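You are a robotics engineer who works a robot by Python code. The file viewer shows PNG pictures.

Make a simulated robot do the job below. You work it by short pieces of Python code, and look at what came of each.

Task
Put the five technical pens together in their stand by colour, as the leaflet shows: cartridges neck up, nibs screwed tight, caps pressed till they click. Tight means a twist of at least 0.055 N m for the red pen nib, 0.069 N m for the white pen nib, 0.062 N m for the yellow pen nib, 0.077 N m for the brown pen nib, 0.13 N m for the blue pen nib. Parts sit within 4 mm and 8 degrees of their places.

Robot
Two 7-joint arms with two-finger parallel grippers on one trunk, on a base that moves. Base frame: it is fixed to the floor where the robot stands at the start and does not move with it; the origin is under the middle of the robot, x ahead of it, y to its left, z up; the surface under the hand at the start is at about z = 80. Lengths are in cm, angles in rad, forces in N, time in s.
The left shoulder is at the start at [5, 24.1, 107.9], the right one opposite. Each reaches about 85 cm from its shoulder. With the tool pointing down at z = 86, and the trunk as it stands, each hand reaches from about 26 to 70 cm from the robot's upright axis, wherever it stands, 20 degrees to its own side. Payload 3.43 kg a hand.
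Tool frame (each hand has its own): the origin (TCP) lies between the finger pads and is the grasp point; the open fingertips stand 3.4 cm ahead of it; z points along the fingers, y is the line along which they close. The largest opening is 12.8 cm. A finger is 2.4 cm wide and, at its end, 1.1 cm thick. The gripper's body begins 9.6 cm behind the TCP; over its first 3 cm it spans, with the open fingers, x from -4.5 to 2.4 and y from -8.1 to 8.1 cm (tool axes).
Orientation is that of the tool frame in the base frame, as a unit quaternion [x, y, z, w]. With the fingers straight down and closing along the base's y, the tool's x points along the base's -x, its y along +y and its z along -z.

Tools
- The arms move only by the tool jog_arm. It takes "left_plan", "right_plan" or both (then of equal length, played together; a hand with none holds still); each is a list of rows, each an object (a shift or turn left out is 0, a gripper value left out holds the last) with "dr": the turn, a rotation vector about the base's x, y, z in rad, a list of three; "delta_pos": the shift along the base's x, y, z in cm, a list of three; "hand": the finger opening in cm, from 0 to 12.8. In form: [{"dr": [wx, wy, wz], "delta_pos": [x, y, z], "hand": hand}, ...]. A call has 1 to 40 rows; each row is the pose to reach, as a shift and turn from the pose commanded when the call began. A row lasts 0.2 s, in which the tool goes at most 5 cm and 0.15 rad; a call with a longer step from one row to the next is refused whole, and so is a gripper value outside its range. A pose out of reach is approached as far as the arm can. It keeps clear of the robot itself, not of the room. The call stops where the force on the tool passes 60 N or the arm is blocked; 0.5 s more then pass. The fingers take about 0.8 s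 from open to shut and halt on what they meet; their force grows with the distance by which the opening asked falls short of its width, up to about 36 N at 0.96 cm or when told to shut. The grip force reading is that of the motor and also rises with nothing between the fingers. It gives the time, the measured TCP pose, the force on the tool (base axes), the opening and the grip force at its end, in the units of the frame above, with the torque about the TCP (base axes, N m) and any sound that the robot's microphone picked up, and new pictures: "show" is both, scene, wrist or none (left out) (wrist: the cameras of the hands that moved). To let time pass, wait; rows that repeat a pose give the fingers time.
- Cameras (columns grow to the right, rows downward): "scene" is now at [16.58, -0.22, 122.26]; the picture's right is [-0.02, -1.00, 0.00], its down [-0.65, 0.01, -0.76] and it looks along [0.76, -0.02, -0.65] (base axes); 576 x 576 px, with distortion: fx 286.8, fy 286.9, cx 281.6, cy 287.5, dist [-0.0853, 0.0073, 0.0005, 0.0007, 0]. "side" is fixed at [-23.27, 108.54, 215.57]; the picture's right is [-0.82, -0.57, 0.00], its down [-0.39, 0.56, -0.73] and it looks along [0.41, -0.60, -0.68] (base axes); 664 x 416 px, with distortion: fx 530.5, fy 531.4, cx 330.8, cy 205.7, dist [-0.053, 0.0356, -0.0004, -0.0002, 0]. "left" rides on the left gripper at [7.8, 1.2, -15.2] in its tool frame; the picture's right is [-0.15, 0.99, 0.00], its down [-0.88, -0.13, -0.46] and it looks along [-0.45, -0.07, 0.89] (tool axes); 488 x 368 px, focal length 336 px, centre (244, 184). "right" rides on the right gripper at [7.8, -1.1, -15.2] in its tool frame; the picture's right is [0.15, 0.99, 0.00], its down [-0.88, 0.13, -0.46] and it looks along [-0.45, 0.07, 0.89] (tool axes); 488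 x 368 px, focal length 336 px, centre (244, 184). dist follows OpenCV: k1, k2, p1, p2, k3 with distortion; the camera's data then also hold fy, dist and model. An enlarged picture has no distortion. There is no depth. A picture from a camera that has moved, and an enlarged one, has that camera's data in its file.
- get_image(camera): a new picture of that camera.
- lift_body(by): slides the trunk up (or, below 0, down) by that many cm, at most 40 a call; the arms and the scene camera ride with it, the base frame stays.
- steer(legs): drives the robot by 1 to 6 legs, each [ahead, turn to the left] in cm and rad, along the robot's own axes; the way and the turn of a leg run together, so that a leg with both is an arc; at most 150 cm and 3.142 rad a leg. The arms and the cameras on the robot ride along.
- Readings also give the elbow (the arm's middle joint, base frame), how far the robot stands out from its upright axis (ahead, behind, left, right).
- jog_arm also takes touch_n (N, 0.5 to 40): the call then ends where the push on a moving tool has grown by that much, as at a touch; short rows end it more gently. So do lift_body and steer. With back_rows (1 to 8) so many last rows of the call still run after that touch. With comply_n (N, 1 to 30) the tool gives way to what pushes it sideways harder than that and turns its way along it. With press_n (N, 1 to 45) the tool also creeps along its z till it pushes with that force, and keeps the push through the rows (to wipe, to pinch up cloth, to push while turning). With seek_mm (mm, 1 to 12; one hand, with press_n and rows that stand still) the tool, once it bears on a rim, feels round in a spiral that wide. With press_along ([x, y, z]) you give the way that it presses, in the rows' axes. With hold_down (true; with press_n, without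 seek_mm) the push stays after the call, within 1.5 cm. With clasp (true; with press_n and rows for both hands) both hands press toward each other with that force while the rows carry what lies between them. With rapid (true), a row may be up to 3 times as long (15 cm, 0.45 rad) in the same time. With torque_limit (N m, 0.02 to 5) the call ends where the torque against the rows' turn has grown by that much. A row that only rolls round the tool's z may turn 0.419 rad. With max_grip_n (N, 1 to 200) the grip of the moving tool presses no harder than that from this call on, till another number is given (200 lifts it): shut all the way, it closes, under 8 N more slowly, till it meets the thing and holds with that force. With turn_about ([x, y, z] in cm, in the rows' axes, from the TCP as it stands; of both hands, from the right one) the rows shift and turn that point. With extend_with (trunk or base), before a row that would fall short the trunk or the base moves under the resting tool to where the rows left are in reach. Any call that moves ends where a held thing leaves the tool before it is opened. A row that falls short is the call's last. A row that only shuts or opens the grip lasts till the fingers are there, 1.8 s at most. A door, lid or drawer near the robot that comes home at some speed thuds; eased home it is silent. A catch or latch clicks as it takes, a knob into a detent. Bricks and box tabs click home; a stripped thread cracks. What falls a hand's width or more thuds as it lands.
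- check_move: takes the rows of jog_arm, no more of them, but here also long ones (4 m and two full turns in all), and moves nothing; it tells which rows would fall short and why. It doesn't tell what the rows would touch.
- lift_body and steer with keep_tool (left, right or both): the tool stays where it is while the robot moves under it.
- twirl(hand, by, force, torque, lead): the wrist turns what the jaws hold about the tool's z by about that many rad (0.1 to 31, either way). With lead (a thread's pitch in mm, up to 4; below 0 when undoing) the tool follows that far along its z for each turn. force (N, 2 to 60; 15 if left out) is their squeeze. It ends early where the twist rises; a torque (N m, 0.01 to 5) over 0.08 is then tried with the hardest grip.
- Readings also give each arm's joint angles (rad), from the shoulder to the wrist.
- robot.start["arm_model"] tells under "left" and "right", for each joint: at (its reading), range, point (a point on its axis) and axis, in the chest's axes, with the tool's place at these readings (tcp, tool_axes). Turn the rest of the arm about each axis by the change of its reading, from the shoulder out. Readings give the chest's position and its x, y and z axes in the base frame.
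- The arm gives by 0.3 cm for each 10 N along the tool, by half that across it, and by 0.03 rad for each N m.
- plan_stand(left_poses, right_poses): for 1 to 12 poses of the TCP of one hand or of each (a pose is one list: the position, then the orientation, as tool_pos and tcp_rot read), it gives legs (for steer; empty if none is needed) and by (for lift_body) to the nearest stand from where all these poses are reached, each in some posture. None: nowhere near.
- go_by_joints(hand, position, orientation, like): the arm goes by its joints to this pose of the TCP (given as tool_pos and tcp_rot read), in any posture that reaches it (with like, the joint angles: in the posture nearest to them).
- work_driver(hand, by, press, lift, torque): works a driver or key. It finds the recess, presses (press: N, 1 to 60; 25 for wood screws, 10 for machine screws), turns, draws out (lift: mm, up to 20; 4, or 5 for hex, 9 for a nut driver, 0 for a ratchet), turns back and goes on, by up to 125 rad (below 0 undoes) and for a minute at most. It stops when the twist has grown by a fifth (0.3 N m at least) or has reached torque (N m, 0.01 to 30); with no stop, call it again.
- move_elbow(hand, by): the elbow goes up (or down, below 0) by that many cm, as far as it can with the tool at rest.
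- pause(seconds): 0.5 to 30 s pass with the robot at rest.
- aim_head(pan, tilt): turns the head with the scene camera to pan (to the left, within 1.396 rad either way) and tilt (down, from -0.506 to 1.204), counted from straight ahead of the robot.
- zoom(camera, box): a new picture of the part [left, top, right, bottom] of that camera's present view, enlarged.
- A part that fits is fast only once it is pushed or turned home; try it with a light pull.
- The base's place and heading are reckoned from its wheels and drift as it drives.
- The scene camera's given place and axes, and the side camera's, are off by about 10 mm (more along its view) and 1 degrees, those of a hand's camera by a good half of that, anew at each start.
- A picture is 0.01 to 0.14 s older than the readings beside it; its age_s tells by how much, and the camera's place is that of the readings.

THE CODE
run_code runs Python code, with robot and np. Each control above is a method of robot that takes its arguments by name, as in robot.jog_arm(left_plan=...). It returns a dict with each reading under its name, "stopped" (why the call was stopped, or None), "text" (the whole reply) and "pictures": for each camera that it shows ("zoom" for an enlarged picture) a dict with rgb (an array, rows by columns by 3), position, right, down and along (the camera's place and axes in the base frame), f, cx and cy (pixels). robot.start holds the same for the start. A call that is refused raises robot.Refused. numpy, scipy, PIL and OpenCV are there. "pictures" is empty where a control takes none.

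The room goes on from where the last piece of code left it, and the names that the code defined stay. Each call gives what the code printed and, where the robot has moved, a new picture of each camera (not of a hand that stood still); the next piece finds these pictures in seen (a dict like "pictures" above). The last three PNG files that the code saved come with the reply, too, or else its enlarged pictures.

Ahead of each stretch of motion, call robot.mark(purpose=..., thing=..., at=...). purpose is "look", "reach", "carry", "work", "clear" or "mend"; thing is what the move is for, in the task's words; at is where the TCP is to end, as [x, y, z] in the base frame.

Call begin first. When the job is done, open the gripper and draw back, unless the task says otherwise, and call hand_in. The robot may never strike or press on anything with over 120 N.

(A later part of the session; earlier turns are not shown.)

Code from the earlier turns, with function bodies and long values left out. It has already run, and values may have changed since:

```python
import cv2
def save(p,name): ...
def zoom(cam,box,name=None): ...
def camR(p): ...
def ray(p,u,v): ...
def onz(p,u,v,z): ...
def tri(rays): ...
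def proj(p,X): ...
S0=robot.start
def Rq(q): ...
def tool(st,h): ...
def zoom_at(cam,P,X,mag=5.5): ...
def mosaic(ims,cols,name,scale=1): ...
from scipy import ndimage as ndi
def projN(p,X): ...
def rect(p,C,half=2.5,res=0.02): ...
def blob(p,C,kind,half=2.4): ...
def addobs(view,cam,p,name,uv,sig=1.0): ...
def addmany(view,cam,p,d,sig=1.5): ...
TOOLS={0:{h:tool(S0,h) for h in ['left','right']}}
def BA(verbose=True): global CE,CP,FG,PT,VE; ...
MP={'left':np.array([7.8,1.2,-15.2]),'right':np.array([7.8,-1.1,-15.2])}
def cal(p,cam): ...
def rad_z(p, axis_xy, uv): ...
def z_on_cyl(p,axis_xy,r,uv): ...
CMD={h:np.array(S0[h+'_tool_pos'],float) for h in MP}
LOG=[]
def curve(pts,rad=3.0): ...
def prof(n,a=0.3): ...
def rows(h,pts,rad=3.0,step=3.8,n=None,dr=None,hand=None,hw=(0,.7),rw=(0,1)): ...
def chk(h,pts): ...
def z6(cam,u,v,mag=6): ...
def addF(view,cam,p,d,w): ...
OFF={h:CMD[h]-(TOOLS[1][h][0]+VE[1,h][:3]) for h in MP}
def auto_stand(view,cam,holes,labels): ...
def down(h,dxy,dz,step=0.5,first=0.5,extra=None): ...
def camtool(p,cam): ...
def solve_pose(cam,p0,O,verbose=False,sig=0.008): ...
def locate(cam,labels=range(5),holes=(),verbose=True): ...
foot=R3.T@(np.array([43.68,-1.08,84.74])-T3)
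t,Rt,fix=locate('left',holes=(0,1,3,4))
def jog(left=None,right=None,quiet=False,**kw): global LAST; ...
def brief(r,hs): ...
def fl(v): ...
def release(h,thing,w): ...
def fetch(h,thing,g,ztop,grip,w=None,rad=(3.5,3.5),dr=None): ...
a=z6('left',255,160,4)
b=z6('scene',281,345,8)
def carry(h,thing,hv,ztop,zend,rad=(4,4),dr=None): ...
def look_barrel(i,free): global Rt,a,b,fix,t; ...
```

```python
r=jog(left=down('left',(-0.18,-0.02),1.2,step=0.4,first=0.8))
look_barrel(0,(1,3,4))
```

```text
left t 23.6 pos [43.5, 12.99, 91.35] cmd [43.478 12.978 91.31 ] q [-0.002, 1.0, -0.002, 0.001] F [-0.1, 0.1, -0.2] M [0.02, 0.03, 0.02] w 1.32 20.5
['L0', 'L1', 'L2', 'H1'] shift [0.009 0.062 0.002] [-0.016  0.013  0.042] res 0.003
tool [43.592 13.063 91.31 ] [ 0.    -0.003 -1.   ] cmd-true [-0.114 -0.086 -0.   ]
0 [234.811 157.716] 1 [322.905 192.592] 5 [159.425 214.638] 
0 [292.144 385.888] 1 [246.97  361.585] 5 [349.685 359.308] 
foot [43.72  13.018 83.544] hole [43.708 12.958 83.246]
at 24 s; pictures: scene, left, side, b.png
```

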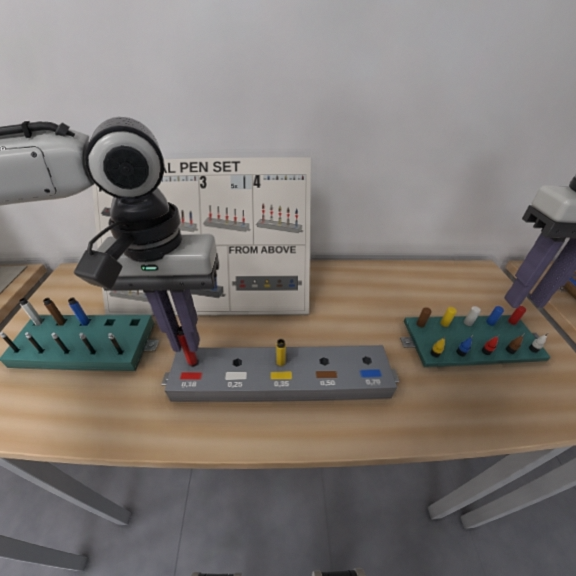

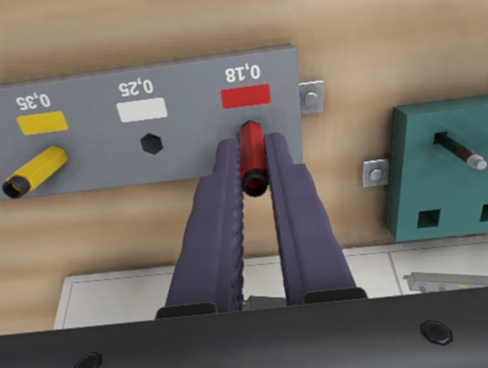

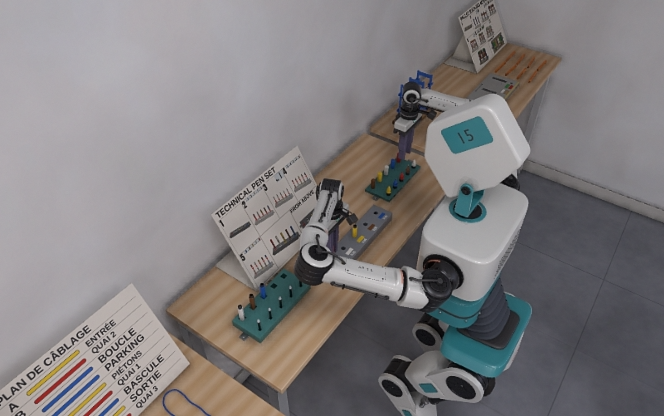

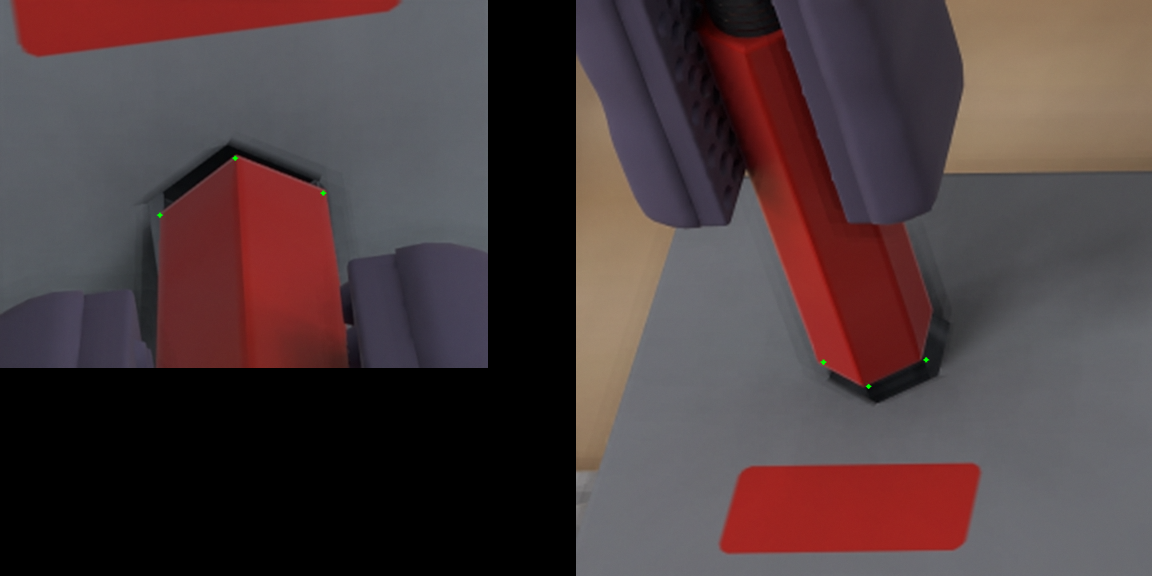

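```python
r=jog(left=down('left',(0.01,-0.06),3.3,step=0.4,first=0.3),touch_n=8)
look_barrel(0,(1,3,4))
```

```text
left t 25.7 pos [43.6, 12.9, 88.31] cmd [43.488 12.918 88.01 ] q [-0.003, 1.0, -0.001, 0.002] F [2.4, 0.7, 5.5] M [0.03, -0.1, 0.0] w 1.32 20.9
['L0', 'L1', 'H1'] shift [-0.006  0.065 -0.055] [ 0.026  0.023 -0.022] res 0.005
tool [43.608 12.971 88.134] [ 0.005 -0.004 -1.   ] cmd-true [-0.12  -0.053 -0.124]
0 [234.811 157.716] 1 [322.905 192.592] 5 [159.425 214.638] 
0 [345.234 509.75 ] 1 [301.753 485.779] 5 [399.753 483.393] 
foot [43.775 12.917 80.369] hole [43.708 12.958 83.246]
at 26 s; pictures: scene, left, side, b.png
```

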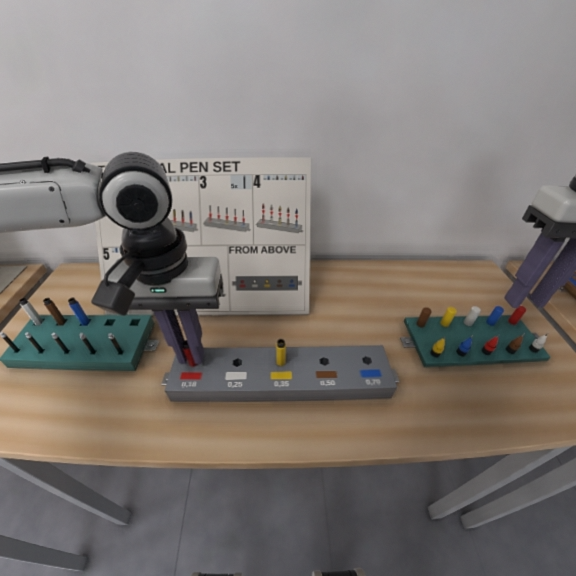

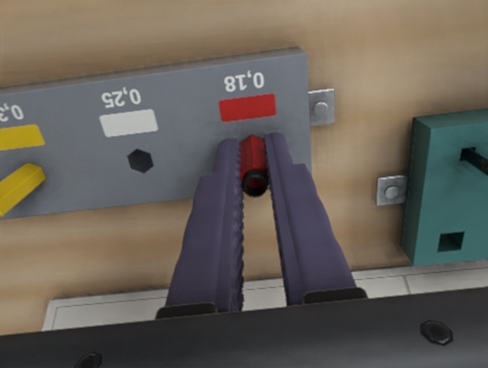

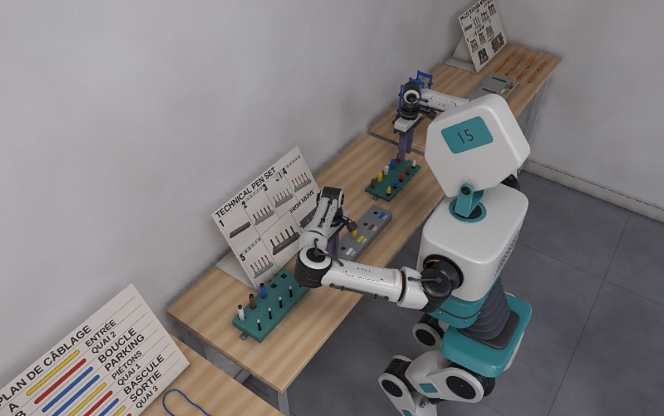

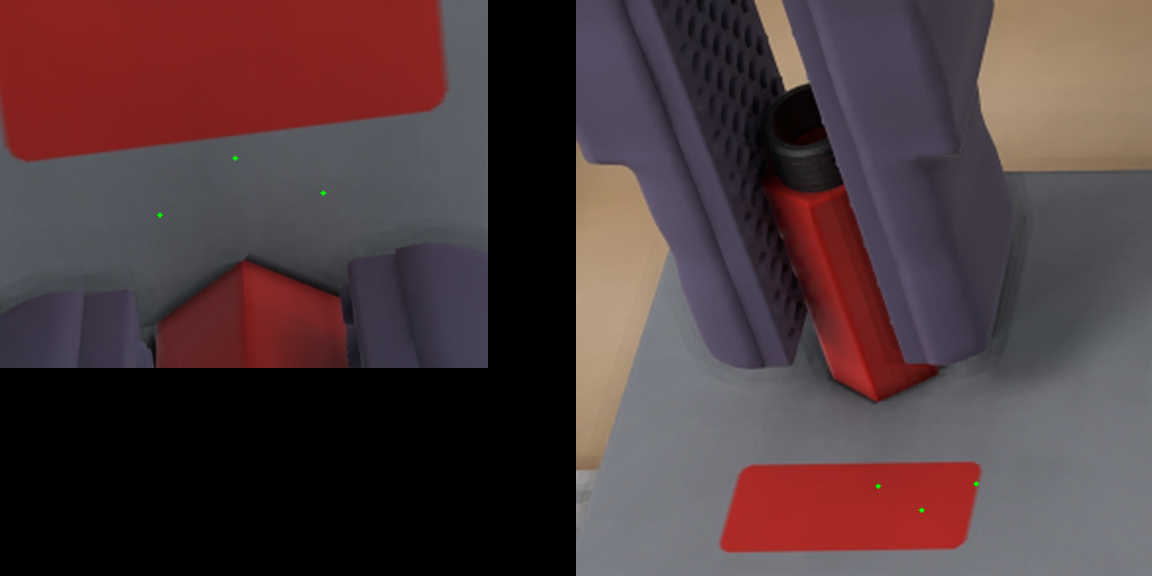

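```python
release('left','red pen barrel',3.2)
r=fetch('left','blue pen barrel',np.r_[PT['B2'][:2]-[0.03,0.03],88.2]+OFF['left'],96,20)
assert 1.2<r['left_gripper_width']<1.45 and not r['stopped']
hv=np.r_[PT['H4'][:2]-[0.10,0],91.7]+OFF['left']
chk('left',[CMD['left']+[0,0,9],hv+[0,0,6],hv])
carry('left','blue pen barrel',hv,98,88.3)
look_barrel(4,(1,3))
```

```text
left t 31.4 pos [53.04, 36.42, 88.29] cmd [53.283 36.437 88.31 ] q [-0.002, 1.0, 0.001, 0.0] F [-1.0, 0.5, -0.2] M [0.0, -0.04, -0.02] w 1.35 21.1
left hand would fall short: row 2, 3 (row 2: the arm would meet the robot's body; short by 1.2 cm and 0.0 rad; another posture of the arm reaches the last pose; with extend_with the robot looks for a place from which the rows are in reach)
left t 36.0 pos [43.83, -14.04, 96.94] cmd [ 43.51  -15.109  91.81 ] q [-0.002, 1.0, 0.001, 0.001] F [-0.2, 0.2, 0.5] M [-0.01, 0.01, 0.02] w 1.34 21.0
{'left hand out of reach, approached as far as the arm can': "row 21 (row 21: the arm would meet the robot's body; short by 2.1 cm and 0.0 rad)"}
['L2', 'L3', 'L4', 'H3'] shift [-0.069 -0.197 -0.035] [ 0.031  0.019 -0.055] res 0.01
tool [ 43.83  -14.255  96.844] [ 0.002  0.004 -1.   ] cmd-true [-0.32  -0.855 -5.034]
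0 [234.811 157.716] 1 [322.905 192.592] 5 [159.425 214.638] 
0 [293.058 110.064] 1 [230.731  85.793] 5 [338.885  84.125] 
foot [ 43.974 -14.251  89.078] hole [ 43.58  -15.149  83.246]
at 36 s; pictures: scene, left, side, b.png
```

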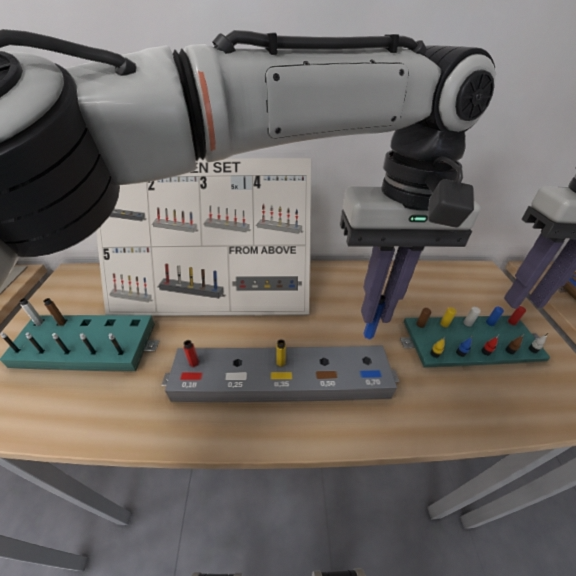

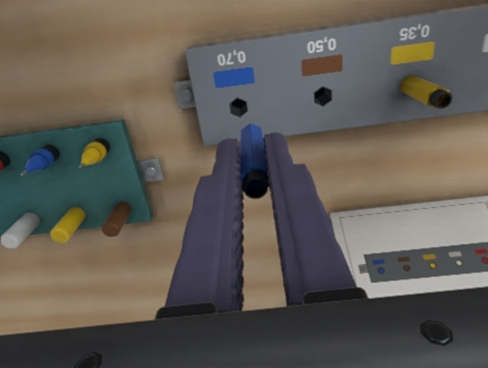

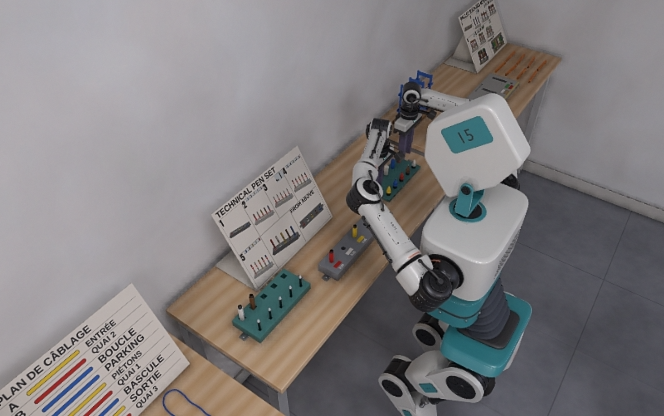

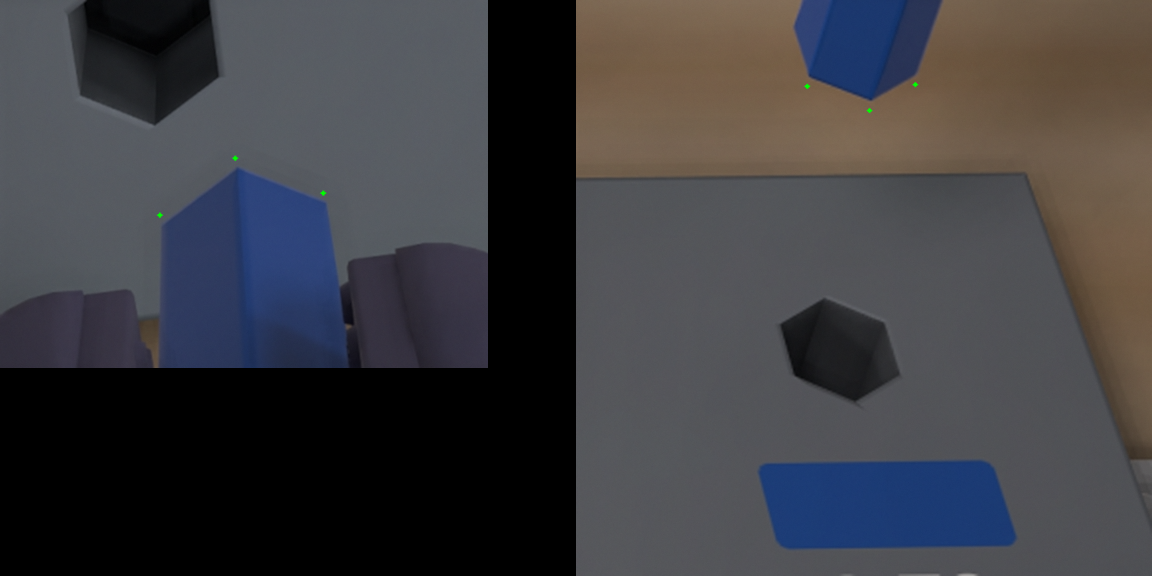

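```python
print(LAST['text'])
CMD['left']=np.array(LAST['left_tool_pos'])
chk('left',[[43.5,-15.1,92],[43.5,-15.1,88]])
chk('left',[[43.8,-14.04,92],[43.8,-14.04,88]])
chk('left',[[46.5,-15.1,96],[46.5,-15.1,88]])
print(robot.plan_stand(left_poses=[[43.5,-15.1,88,0,1,0,0],[43.5,-15.1,98,0,1,0,0],[53.3,46.4,88,0,1,0,0]])['text'])
for r,c in LOG: print(r['left_tool_pos'],r['left_joint angles'],r['left_elbow'])
```

```text
time: 36.0
left_tool_pos: [43.83, -14.04, 96.94]
left_tcp_rot: [-0.002, 1.0, 0.001, 0.001]
left_wrist_force: [-0.2, 0.2, 0.5]
left_moment: [-0.01, 0.01, 0.02]
left_gripper_width: 1.34
left_gripper_force: 21.0
left_joint angles: [1.95, -0.286, -1.676, 0.958, 1.988, -1.611, 1.237]
left_elbow: [32.12, 13.37, 118.64]
left hand out of reach, approached as far as the arm can: row 21 (row 21: the arm would meet the robot's body; short by 2.1 cm and 0.0 rad)
right_tool_pos: [45.95, -38.87, 96.81]
right_tcp_rot: [-0.001, 1.0, 0.001, -0.001]
right_wrist_force: [-0.1, -0.4, -0.3]
right_moment: [0.0, -0.02, 0.01]
right_gripper_width: 3.48
right_gripper_force: 0.1
right_joint angles: [1.895, 1.115, -1.606, 1.6, -1.415, 1.82, -2.642]
right_elbow: [19.46, -51.01, 112.6]
left joints allow a turn about the tool's z of: [4.189, 0.0]
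trunk travel left (down, up): [-25.0, 15.1]
robot x, y, heading: [0.2, -0.06, -0.002]
stands out: [50.6, 28.0, 30.4, 57.1]
chest position: [-0.01, -0.0, 107.9]
chest axes: [[1.0, 0.0, -0.0001], [0.0, 1.0, -0.0001], [0.0001, 0.0001, 1.0]]
head pan, tilt: [-0.023, 0.714]
every row is in reach
every row is in reach
left hand would fall short: row 1, 2 (row 1: the arm would meet the robot's body; short by 3.0 cm and 0.0 rad; no clear posture reaches the last pose from here; it does with the base 10.0 cm ahead and 0.0 to the left; it does with the tool turned by [-0.262, 0.0, 0.0] rad about the base axes; with extend_with the robot looks for a place from which the rows are in reach)
legs: [[15.0, 0.0]]
by: 0.0
[53.38, 26.14, 93.93] [1.93, 0.71, -1.827, 1.398, 1.838, -1.602, 0.653] [28.26, 42.96, 116.07]
[53.28, 26.45, 88.32] [1.852, 0.737, -1.871, 1.449, 1.787, -1.489, 0.667] [28.32, 43.43, 113.84]
[43.6, -1.13, 92.59] [1.934, 0.166, -1.758, 1.531, 1.934, -1.47, 1.307] [33.83, 27.06, 118.29]
[43.35, -1.03, 89.15] [1.878, 0.173, -1.789, 1.567, 1.869, -1.41, 1.335] [34.72, 27.55, 116.67]
[43.69, -1.1, 88.37] [1.859, 0.169, -1.796, 1.56, 1.861, -1.403, 1.33] [34.59, 27.38, 116.57]
[43.69, -1.1, 88.37] [1.859, 0.169, -1.794, 1.56, 1.862, -1.405, 1.33] [34.59, 27.38, 116.57]
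[53.23, 31.38, 88.19] [1.822, 0.831, -1.834, 1.415, 1.752, -1.522, 0.56] [27.26, 45.66, 113.1]
[43.76, 12.94, 92.47] [1.946, 0.59, -1.78, 1.794, 1.878, -1.508, 1.166] [30.34, 39.54, 117.17]
[43.5, 12.99, 91.35] [1.929, 0.597, -1.789, 1.815, 1.855, -1.487, 1.178] [29.93, 39.8, 116.68]
[43.6, 12.9, 88.31] [1.873, 0.597, -1.815, 1.834, 1.791, -1.435, 1.197] [30.66, 39.78, 115.12]
[43.58, 12.9, 88.3] [1.873, 0.597, -1.815, 1.834, 1.791, -1.436, 1.197] [30.66, 39.78, 115.12]
[53.04, 36.42, 88.29] [1.813, 0.908, -1.819, 1.367, 1.726, -1.546, 0.442] [25.12, 47.43, 112.36]
[43.83, -14.04, 96.94] [1.95, -0.286, -1.676, 0.958, 1.988, -1.611, 1.237] [32.12, 13.37, 118.64]
at 36 s; pictures: scene, side
```

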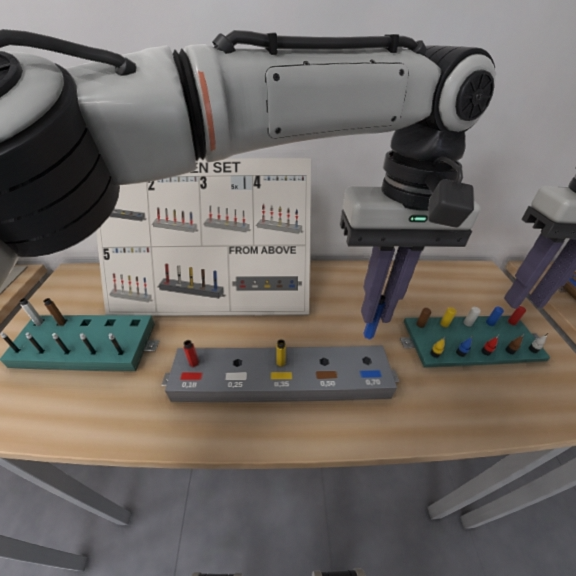

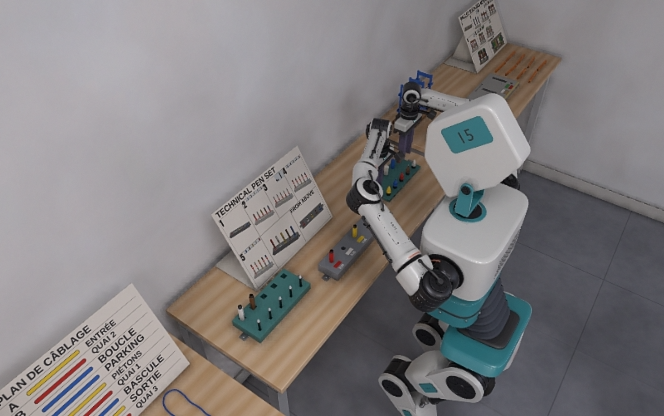

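```python
X,e=tri([ray(fix(a),238,169),ray(cal(b,'scene'),295,99)]);f2=Rt.T@(X-t)-[0.81,0,0];print(X,e,f2,foot)
o,d=ray(fix(a),238,169);o=Rt.T@(o-t);d=Rt.T@d;f3=o+d*(7.75-o[2])/d[2]-[0.81,0,0];print(f3)
foot0=foot.copy();foot=f3
fw=t+Rt@foot;dv=np.r_[PT['H4'][:2]+[0.05,0],83.85]-fw;print(dv)
robot.mark(purpose='carry',thing='blue pen barrel',at=fl(CMD['left']+dv-[0,0,3.4]))
c=CMD['left'].copy()
R_=rows('left',[c+[dv[0],dv[1],-3.2],c+dv],rad=1.5,n=7)
print(robot.check_move(left_plan=R_)['text'])
r=jog(left=R_,touch_n=4)
look_barrel(4,(1,3))
```

```text
[ 43.204 -14.242  89.258] [0.00872447113405056, 0.00872447113405135] [-0.166 -0.013  7.585] [-0.126 -0.024  7.766]
[-0.222 -0.01   7.75 ]
[-0.44  -0.913 -5.245]
every row is in reach
left t 38.8 pos [43.3, -14.87, 91.74] cmd [ 43.39  -14.953  91.695] q [-0.002, 1.0, 0.001, 0.0] F [-0.3, 0.4, -0.2] M [-0.03, -0.02, 0.01] w 1.34 21.2
['L2', 'L3', 'L4', 'H3'] shift [ 0.121 -0.088 -0.042] [-0.024 -0.016 -0.018] res 0.002
tool [ 43.327 -14.972  91.642] [-0.     0.002 -1.   ] cmd-true [0.062 0.019 0.053]
0 [238. 169.] 1 [325.966 203.764] 5 [162.675 225.741] 
0 [273.611 374.034] 1 [215.581 349.86 ] 5 [316.477 347.961] 
foot [ 43.546 -14.967  83.892] hole [ 43.58  -15.149  83.246]
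at 39 s; pictures: scene, left, side, b.png
```

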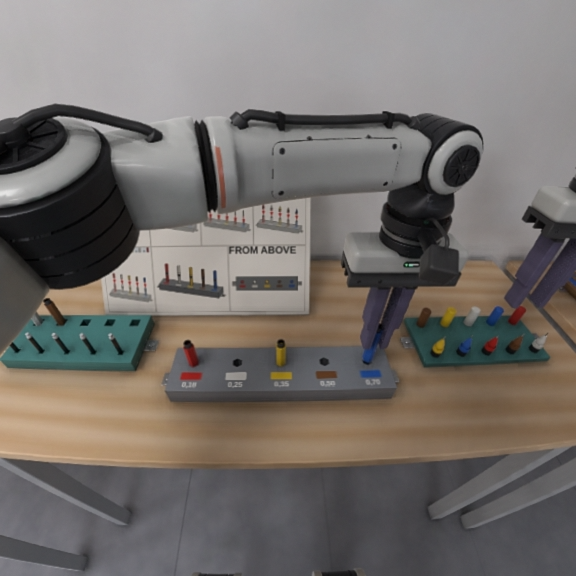

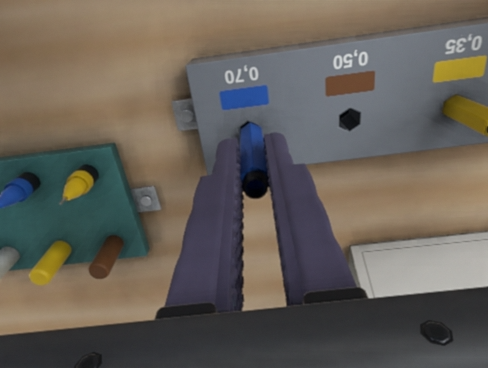

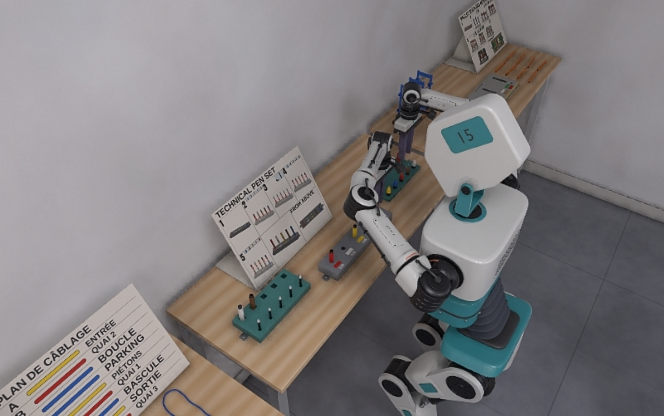

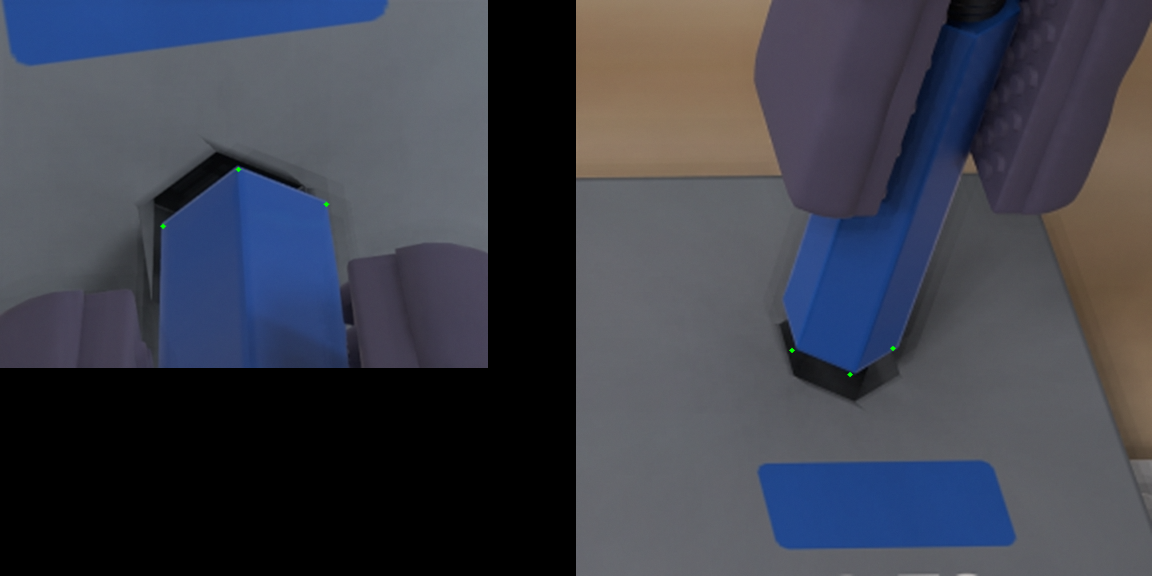

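```python
R_=down('left',(0.09,-0.17),3.6,step=0.36,first=0.36)
print(robot.check_move(left_plan=R_)['text'])
r=jog(left=R_,touch_n=8)
look_barrel(4,(1,3))
```

```text
every row is in reach
left t 41.0 pos [43.41, -15.2, 88.39] cmd [ 43.48  -15.123  88.095] q [0.0, 1.0, 0.001, 0.002] F [2.5, 1.4, 5.0] M [0.05, -0.12, 0.0] w 1.34 20.9
['L3', 'L4', 'H3'] shift [-0.072 -0.057 -0.028] [-0.013  0.011  0.038] res 0.003
tool [ 43.4   -15.205  88.248] [ 0.005  0.003 -1.   ] cmd-true [ 0.08   0.082 -0.153]
0 [238. 169.] 1 [325.966 203.764] 5 [162.675 225.741] 
0 [239.174 503.361] 1 [184.238 479.399] 5 [280.262 477.681] 
foot [ 43.66  -15.188  80.499] hole [ 43.58  -15.149  83.246]
at 41 s; pictures: scene, left, side, b.png
```

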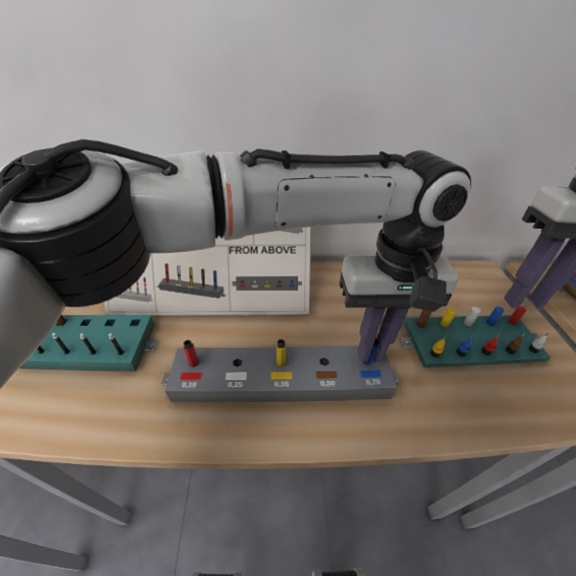

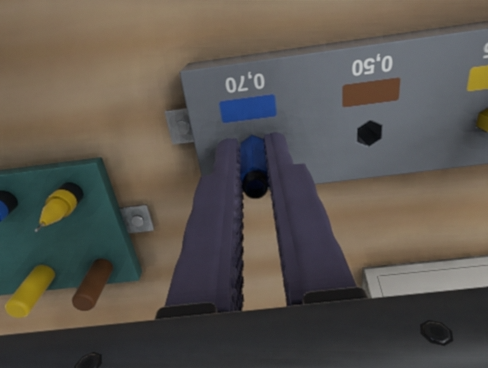

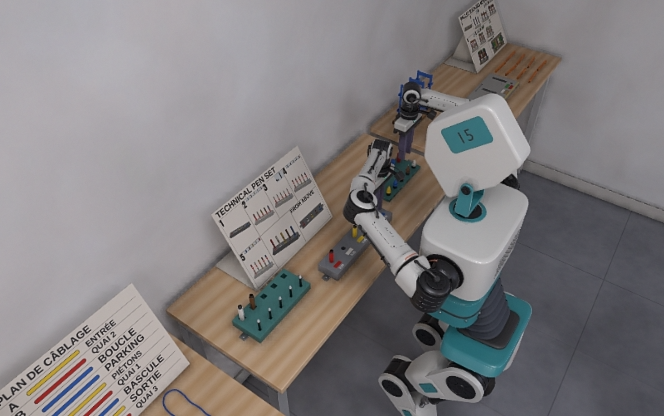

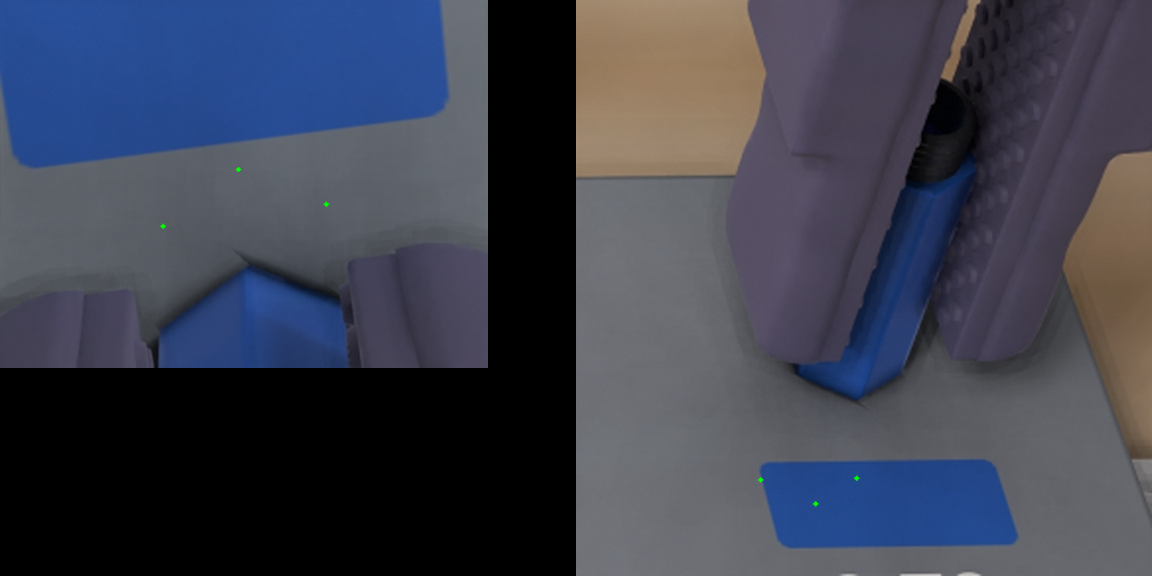

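```python
def ok(h,R_):
    tx=robot.check_move(**{h+'_plan':[{k:v for k,v in q.items()} for q in R_]})['text']
    if 'every row is in reach' not in tx: raise Exception(tx)
def fetch(h,thing,g,ztop,grip,w=None,rad=(3.5,3.5),dr=None,z0=None,close=True):
    c=CMD[h].copy()
    R_=rows(h,[[c[0],c[1],z0 or ztop],[g[0],g[1],ztop],g],rad=list(rad),hand=w,hw=(0.25,0.7),dr=dr,rw=(0.15,0.85))
    if close: R_.append(dict(R_[-1],hand=0.0))
    ok(h,R_);robot.mark(purpose='reach',thing=thing,at=fl(g))
    return jog(**{h:R_},max_grip_n=grip)
def carry(h,thing,hv,ztop,zend,rad=(4,4),dr=None,z1=None,via=None):
    c=CMD[h].copy()
    pts=[[c[0],c[1],ztop]]+([via] if via is not None else [])+[[hv[0],hv[1],z1 or ztop],hv]
    rd=[rad[0]]+([10] if via is not None else [])+[rad[1]]
    R_=rows(h,pts,rad=rd,dr=dr,rw=(0.15,0.85))
    ok(h,R_);robot.mark(purpose='carry',thing=thing,at=fl([hv[0],hv[1],zend]))
    return jog(**{h:R_})
release('left','blue pen barrel',3.2)
r=fetch('left','brown pen barrel',np.r_[PT['B3'][:2]+[0.03,0.0],88.2]+OFF['left'],96.5,20,z0=95,rad=(3,3.5))
assert 1.2<r['left_gripper_width']<1.45 and not r['stopped']
foot=foot0.copy()
carry('left','brown pen barrel',np.r_[PT['H3'][:2]-[0.10,0],91.7]+OFF['left'],98,88.3,z1=97.5)
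look_barrel(3,(1,))
```

```text
left t 49.3 pos [53.17, 41.21, 88.29] cmd [53.331 41.389 88.31 ] q [-0.001, 1.0, 0.001, 0.0] F [-0.1, -0.6, -0.5] M [-0.03, 0.02, -0.01] w 1.35 21.6
left t 54.3 pos [43.4, -8.17, 91.76] cmd [43.543 -8.084 91.81 ] q [-0.001, 1.0, 0.001, 0.0] F [0.8, -0.3, 0.0] M [0.01, 0.02, -0.02] w 1.34 20.7
['L2', 'L3', 'L4', 'H1'] shift [ 0.015 -0.016 -0.028] [-0.046  0.004  0.019] res 0.003
tool [43.338 -8.149 91.714] [ 0.     0.002 -1.   ] cmd-true [0.205 0.065 0.096]
0 [234.811 157.716] 1 [322.905 192.592] 5 [159.425 214.638] 
0 [292.126 380.58 ] 1 [236.002 355.698] 5 [339.595 353.828] 
foot [43.467 -8.157 83.948] hole [43.613 -8.124 83.246]
at 54 s; pictures: scene, left, side, b.png
```

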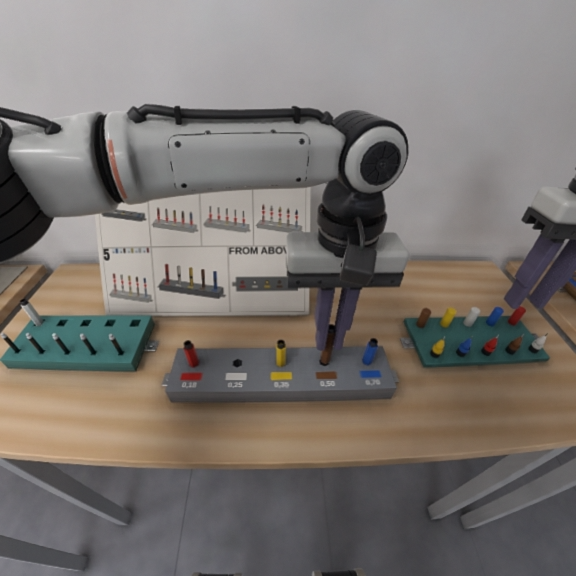

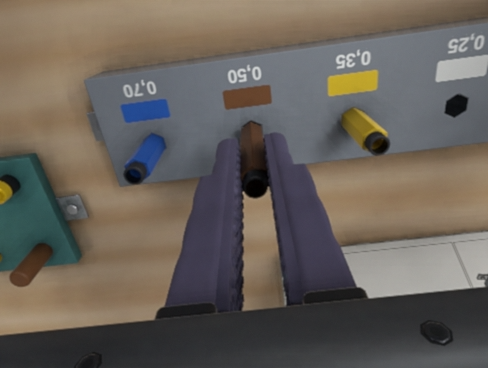

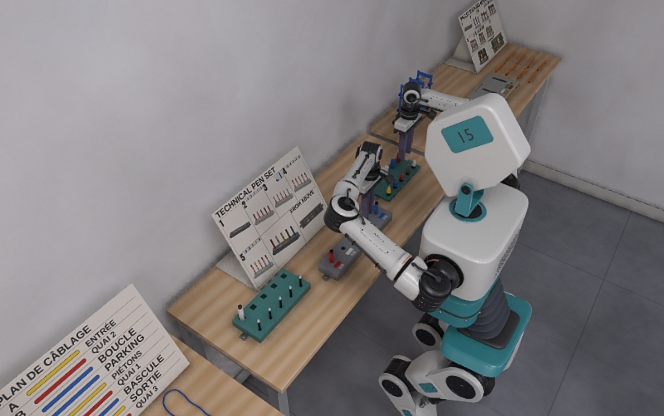

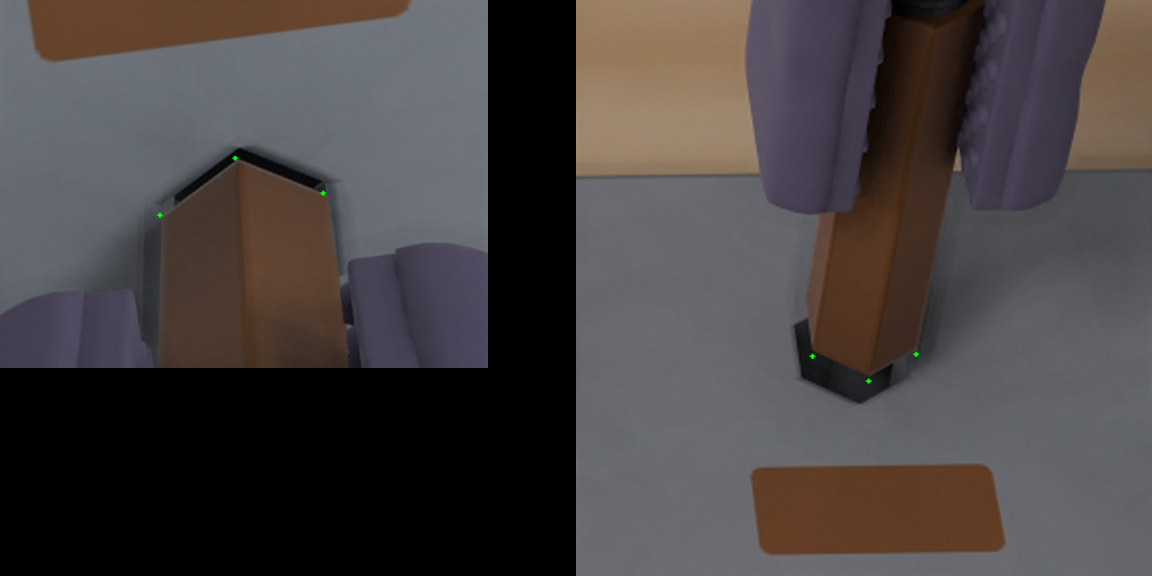

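```python
def put_barrel(i,uh,us):
    X,e=tri([ray(fix(a),*uh),ray(cal(b,'scene'),*us)]);o,d=ray(fix(a),*uh)
    zf=0.5*(X[2]+(t+Rt@foot)[2]);F=o+d*(zf-o[2])/d[2]+[0.81,0,0]
    dxy=PT[f'H{i}'][:2]+[0.07,0.01]-F[:2];print('tri',X,e,'foot',F,'corr',dxy)
    assert np.abs(dxy).max()<0.45
    R_=down('left',dxy,F[2]-80.45+0.15,step=0.38,first=0.4);ok('left',R_)
    r=jog(left=R_,touch_n=8)
    t2,R2,_=locate('left');print('foot now',t2+R2@(Rt.T@(F-t)));save(z6('left',251,150,4),'b.png')
put_barrel(3,(237,160),(294,374))
```

```text
tri [42.606 -8.145 84.182] [0.007036524154045653, 0.007036524154044457] foot [43.454 -8.141 84.065] corr [0.229 0.026]
left t 56.7 pos [43.65, -8.01, 88.29] cmd [43.772 -8.058 88.045] q [-0.001, 1.0, -0.001, 0.001] F [-0.3, -1.8, 5.1] M [-0.06, 0.02, -0.03] w 1.34 21.2
['L2', 'L3', 'L4'] shift [ 0.055 -0.01  -0.083] [-0.019 -0.007  0.036] res 0.001
foot now [43.673 -8.101 80.49 ]
at 57 s; pictures: scene, left, side, b.png
```

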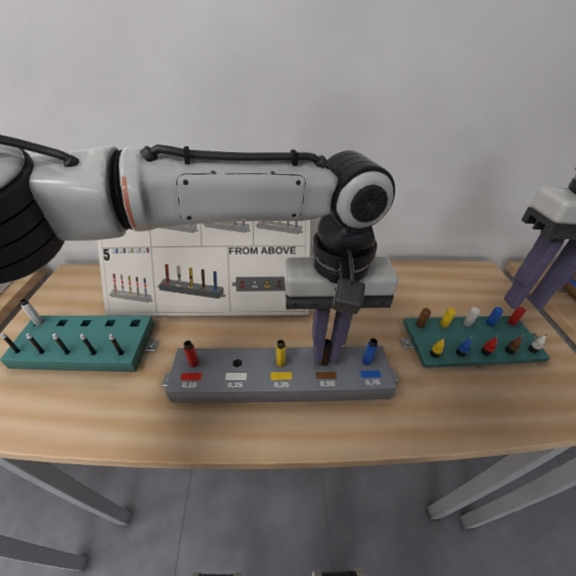

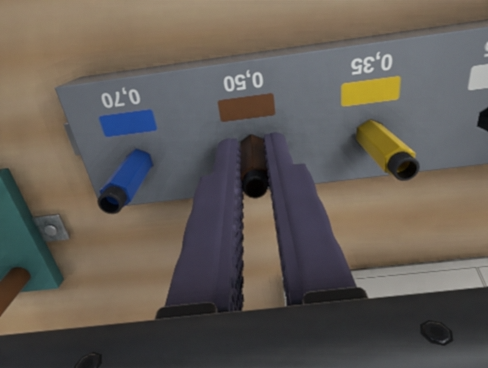

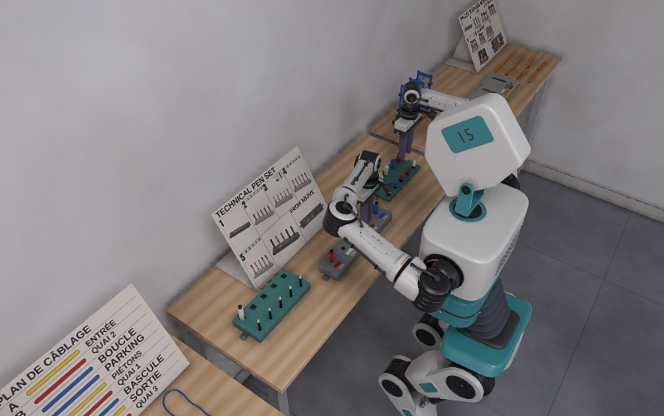

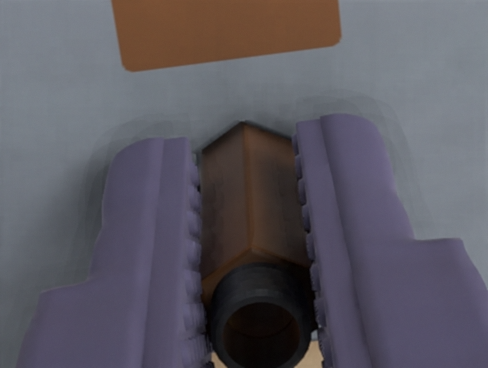

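```python
OFF['left']=np.array([0.15,0.06,0.09])
release('left','brown pen barrel',3.2)
r=fetch('left','white pen barrel',np.r_[PT['B4'][:2]+[-0.03,0.0],88.2]+OFF['left'],96.5,20,z0=95.5,rad=(3,3.5))
assert 1.2<r['left_gripper_width']<1.45 and not r['stopped']
TOOLS[4]={h:tool(LAST,h) for h in MP};cmd4=CMD['left'].copy()
P=cal(robot.get_image(camera='left')['pictures']['left'],'left')
A4=[zoom_at('left',P,PT[n],5) for n in('C4','C3','C2')]+[z6('left',330,100,2.5)]
mosaic([q['rgb'] for q in A4],2,'a.png')
carry('left','white pen barrel',np.r_[PT['H1'][:2]-[0.07,0],91.7]+OFF['left'],98,88.3,z1=98,rad=(4,3))
look_barrel(1,())
```

```text
left t 64.8 pos [53.32, 46.44, 88.32] cmd [53.444 46.458 88.29 ] q [-0.001, 1.0, 0.001, 0.0] F [0.1, -0.1, -0.4] M [0.02, 0.0, 0.03] w 1.34 21.2
left t 69.3 pos [43.74, 5.84, 91.79] cmd [43.754  5.989 91.79 ] q [-0.001, 1.0, 0.001, 0.0] F [-0.4, 0.3, 0.5] M [0.03, 0.02, 0.01] w 1.33 20.7
['L0', 'L1', 'L2', 'L3'] shift [ 0.039 -0.025  0.019] [ 0.018 -0.005 -0.076] res 0.003
tool [43.677  5.957 91.699] [ 0.     0.002 -1.   ] cmd-true [0.078 0.032 0.091]
0 [234.811 157.716] 1 [322.905 192.592] 5 [159.425 214.638] 
0 [290.445 363.808] 1 [240.895 338.864] 5 [345.653 337.081] 
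foot [43.804  5.948 83.933] hole [43.674  5.929 83.246]
at 69 s; pictures: scene, left, side, a.png, b.png
```

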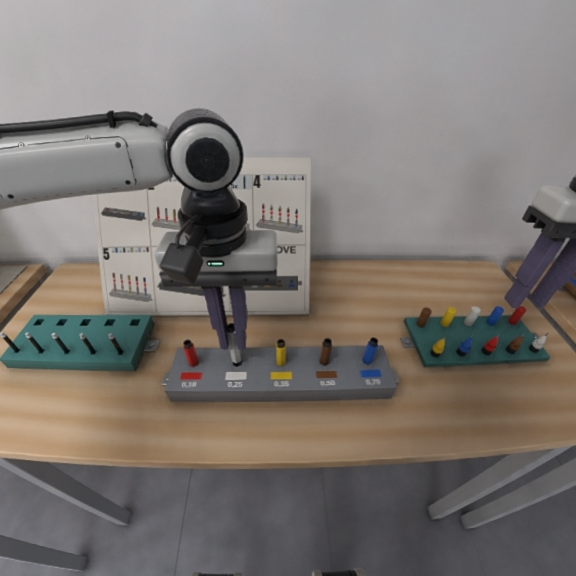

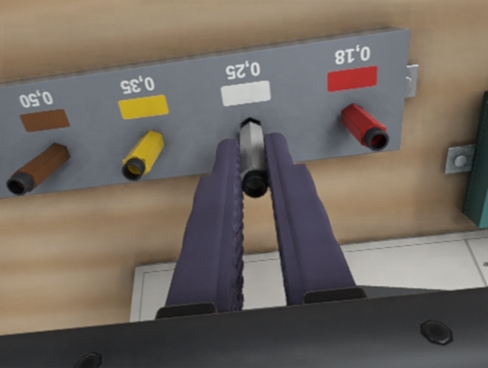

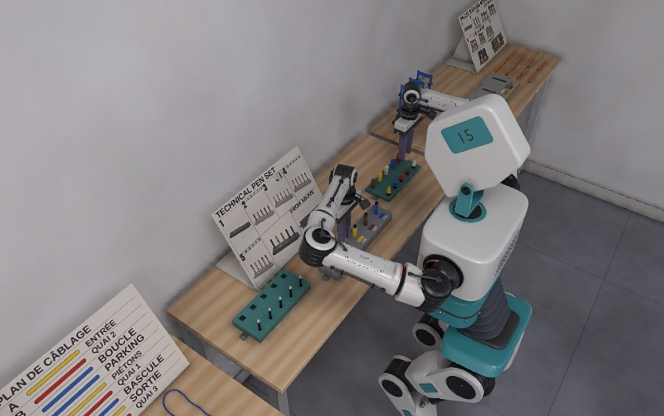

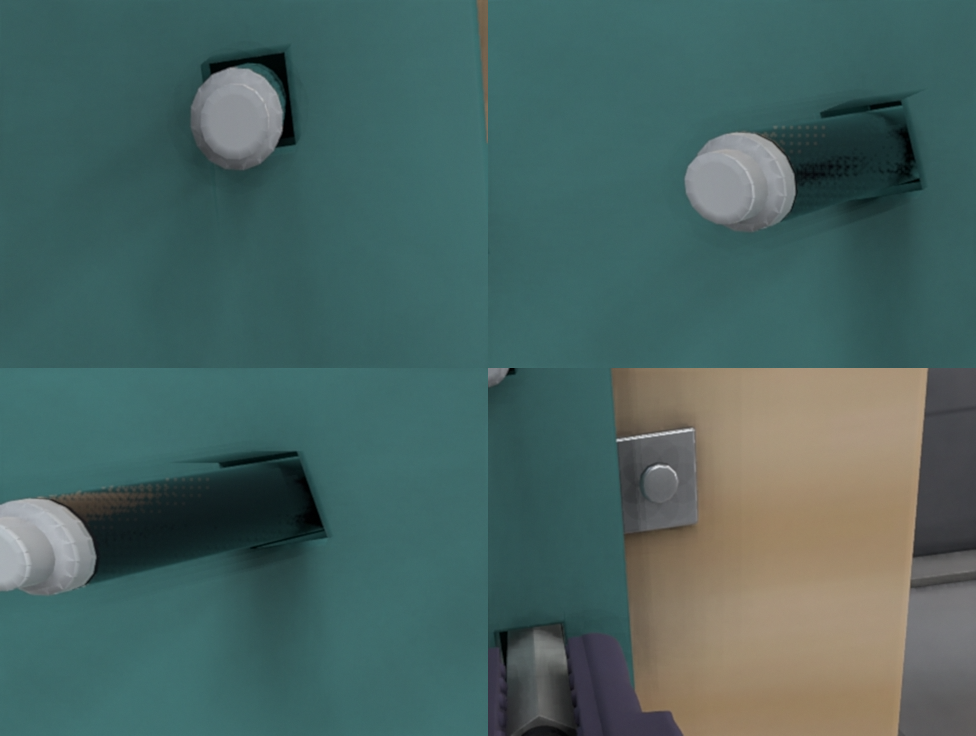

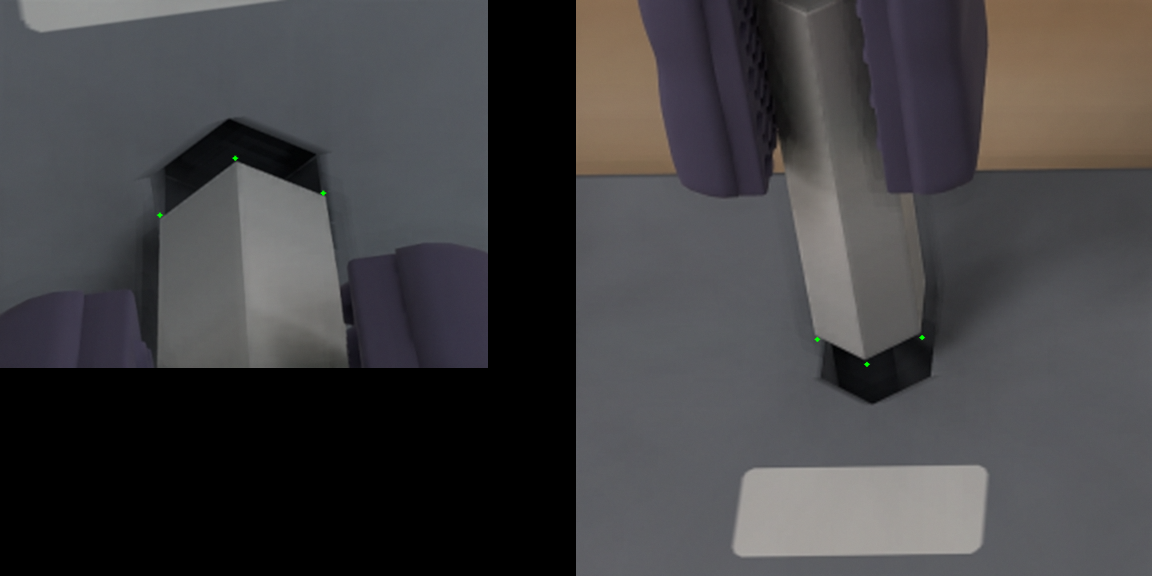

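```python
def ring_fit(pc,C,z,r_out=0.585,r_in=0.46,show=None):
    """find the centre of a barrel's mouth on plane z by matching its outer and inner edges"""
    im,X=rect(pc,np.r_[C[:2],z],1.3,0.01);g=ndi.gaussian_filter(im.astype(float),(1.2,1.2,0))
    g=np.log(g+12);gy=np.gradient(g,axis=0);gx=np.gradient(g,axis=1);th=np.linspace(0,2*np.pi,120,endpoint=False);n=im.shape[0];best=None
    def score(cy,cx):
        s=0
        for r,w in((r_out,1),(r_in,1)):
            yy=cy+r/0.01*np.sin(th);xx=cx+r/0.01*np.cos(th)
            v=np.stack([ndi.map_coordinates(gy[...,k],[yy,xx],order=1)*np.sin(th)+ndi.map_coordinates(gx[...,k],[yy,xx],order=1)*np.cos(th) for k in range(3)],1)
            s+=w*np.sqrt(np.linalg.norm(v,axis=1)).mean()
        return s
    for st,rg in((4,40),(1,4),(.25,1)):
        c0=(n//2,n//2) if best is None else best[1:]
        best=max((score(c0[0]+i,c0[1]+j),c0[0]+i,c0[1]+j) for i in np.arange(-rg,rg+.01,st) for j in np.arange(-rg,rg+.01,st))
    ctr=np.array([C[0]+1.3-best[1]*.01,C[1]+1.3-best[2]*.01,z])
    if show is not None:
        for r in(r_out,r_in):
            for k in th[::6]: cv2.circle(im,(int(round(best[2]+r/.01*np.cos(k))),int(round(best[1]+r/.01*np.sin(k)))),1,(0,255,0),-1)
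        show.append(im)
    return ctr
sh=[];Ps=cal(robot.get_image(camera='scene')['pictures']['scene'],'scene');Ph=fix(robot.get_image(camera='left')['pictures']['left'])
for i in (0,2,3):
    X=np.r_[PT[f'H{i}'][:2],88.45];q1=fix(zoom_at('left',Ph,X,5));q2=cal(zoom_at('scene',Ps,X,8),'scene')
    c1=ring_fit(q1,X,88.45,show=sh);c2=ring_fit(q2,X,88.45,show=sh)
    print(i,c1-X,c2-X,tri([ray(q1,*projN(q1,c1)),ray(q2,*projN(q2,c2))]))
mosaic(sh,6,'a.png')
put_barrel(1,(236,161),(288,358))
```

```text
0 [ 0.02  -0.015  0.   ] [-0.013 -0.03   0.   ] (array([43.761, 12.966, 88.368]), [0.006325615697612093, 0.006325615697629504])
2 [0.027 0.002 0.   ] [0.002 0.008 0.   ] (array([43.67 , -1.098, 88.43 ]), [0.009338974135125305, 0.009338974135106953])
3 [0.065 0.    0.   ] [0.04  0.015 0.   ] (array([43.669, -8.116, 88.447]), [0.011433898046937934, 0.011433898046931063])
tri [42.972  5.958 84.101] [0.0023277461381010123, 0.00232774613810698] foot [43.809  5.955 84.017] corr [-0.065 -0.015]
left t 71.6 pos [43.57, 5.91, 88.22] cmd [43.69   5.974 88.073] q [0.0, 1.0, 0.001, 0.0] F [-1.1, 0.3, 4.3] M [0.05, 0.02, 0.0] w 1.33 20.7
['L0', 'L1', 'L2'] shift [0.164 0.058 0.09 ] [ 0.004 -0.009 -0.014] res 0.002
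foot now [43.69   5.927 80.47 ]
at 72 s; pictures: scene, left, side, a.png, b.png
```

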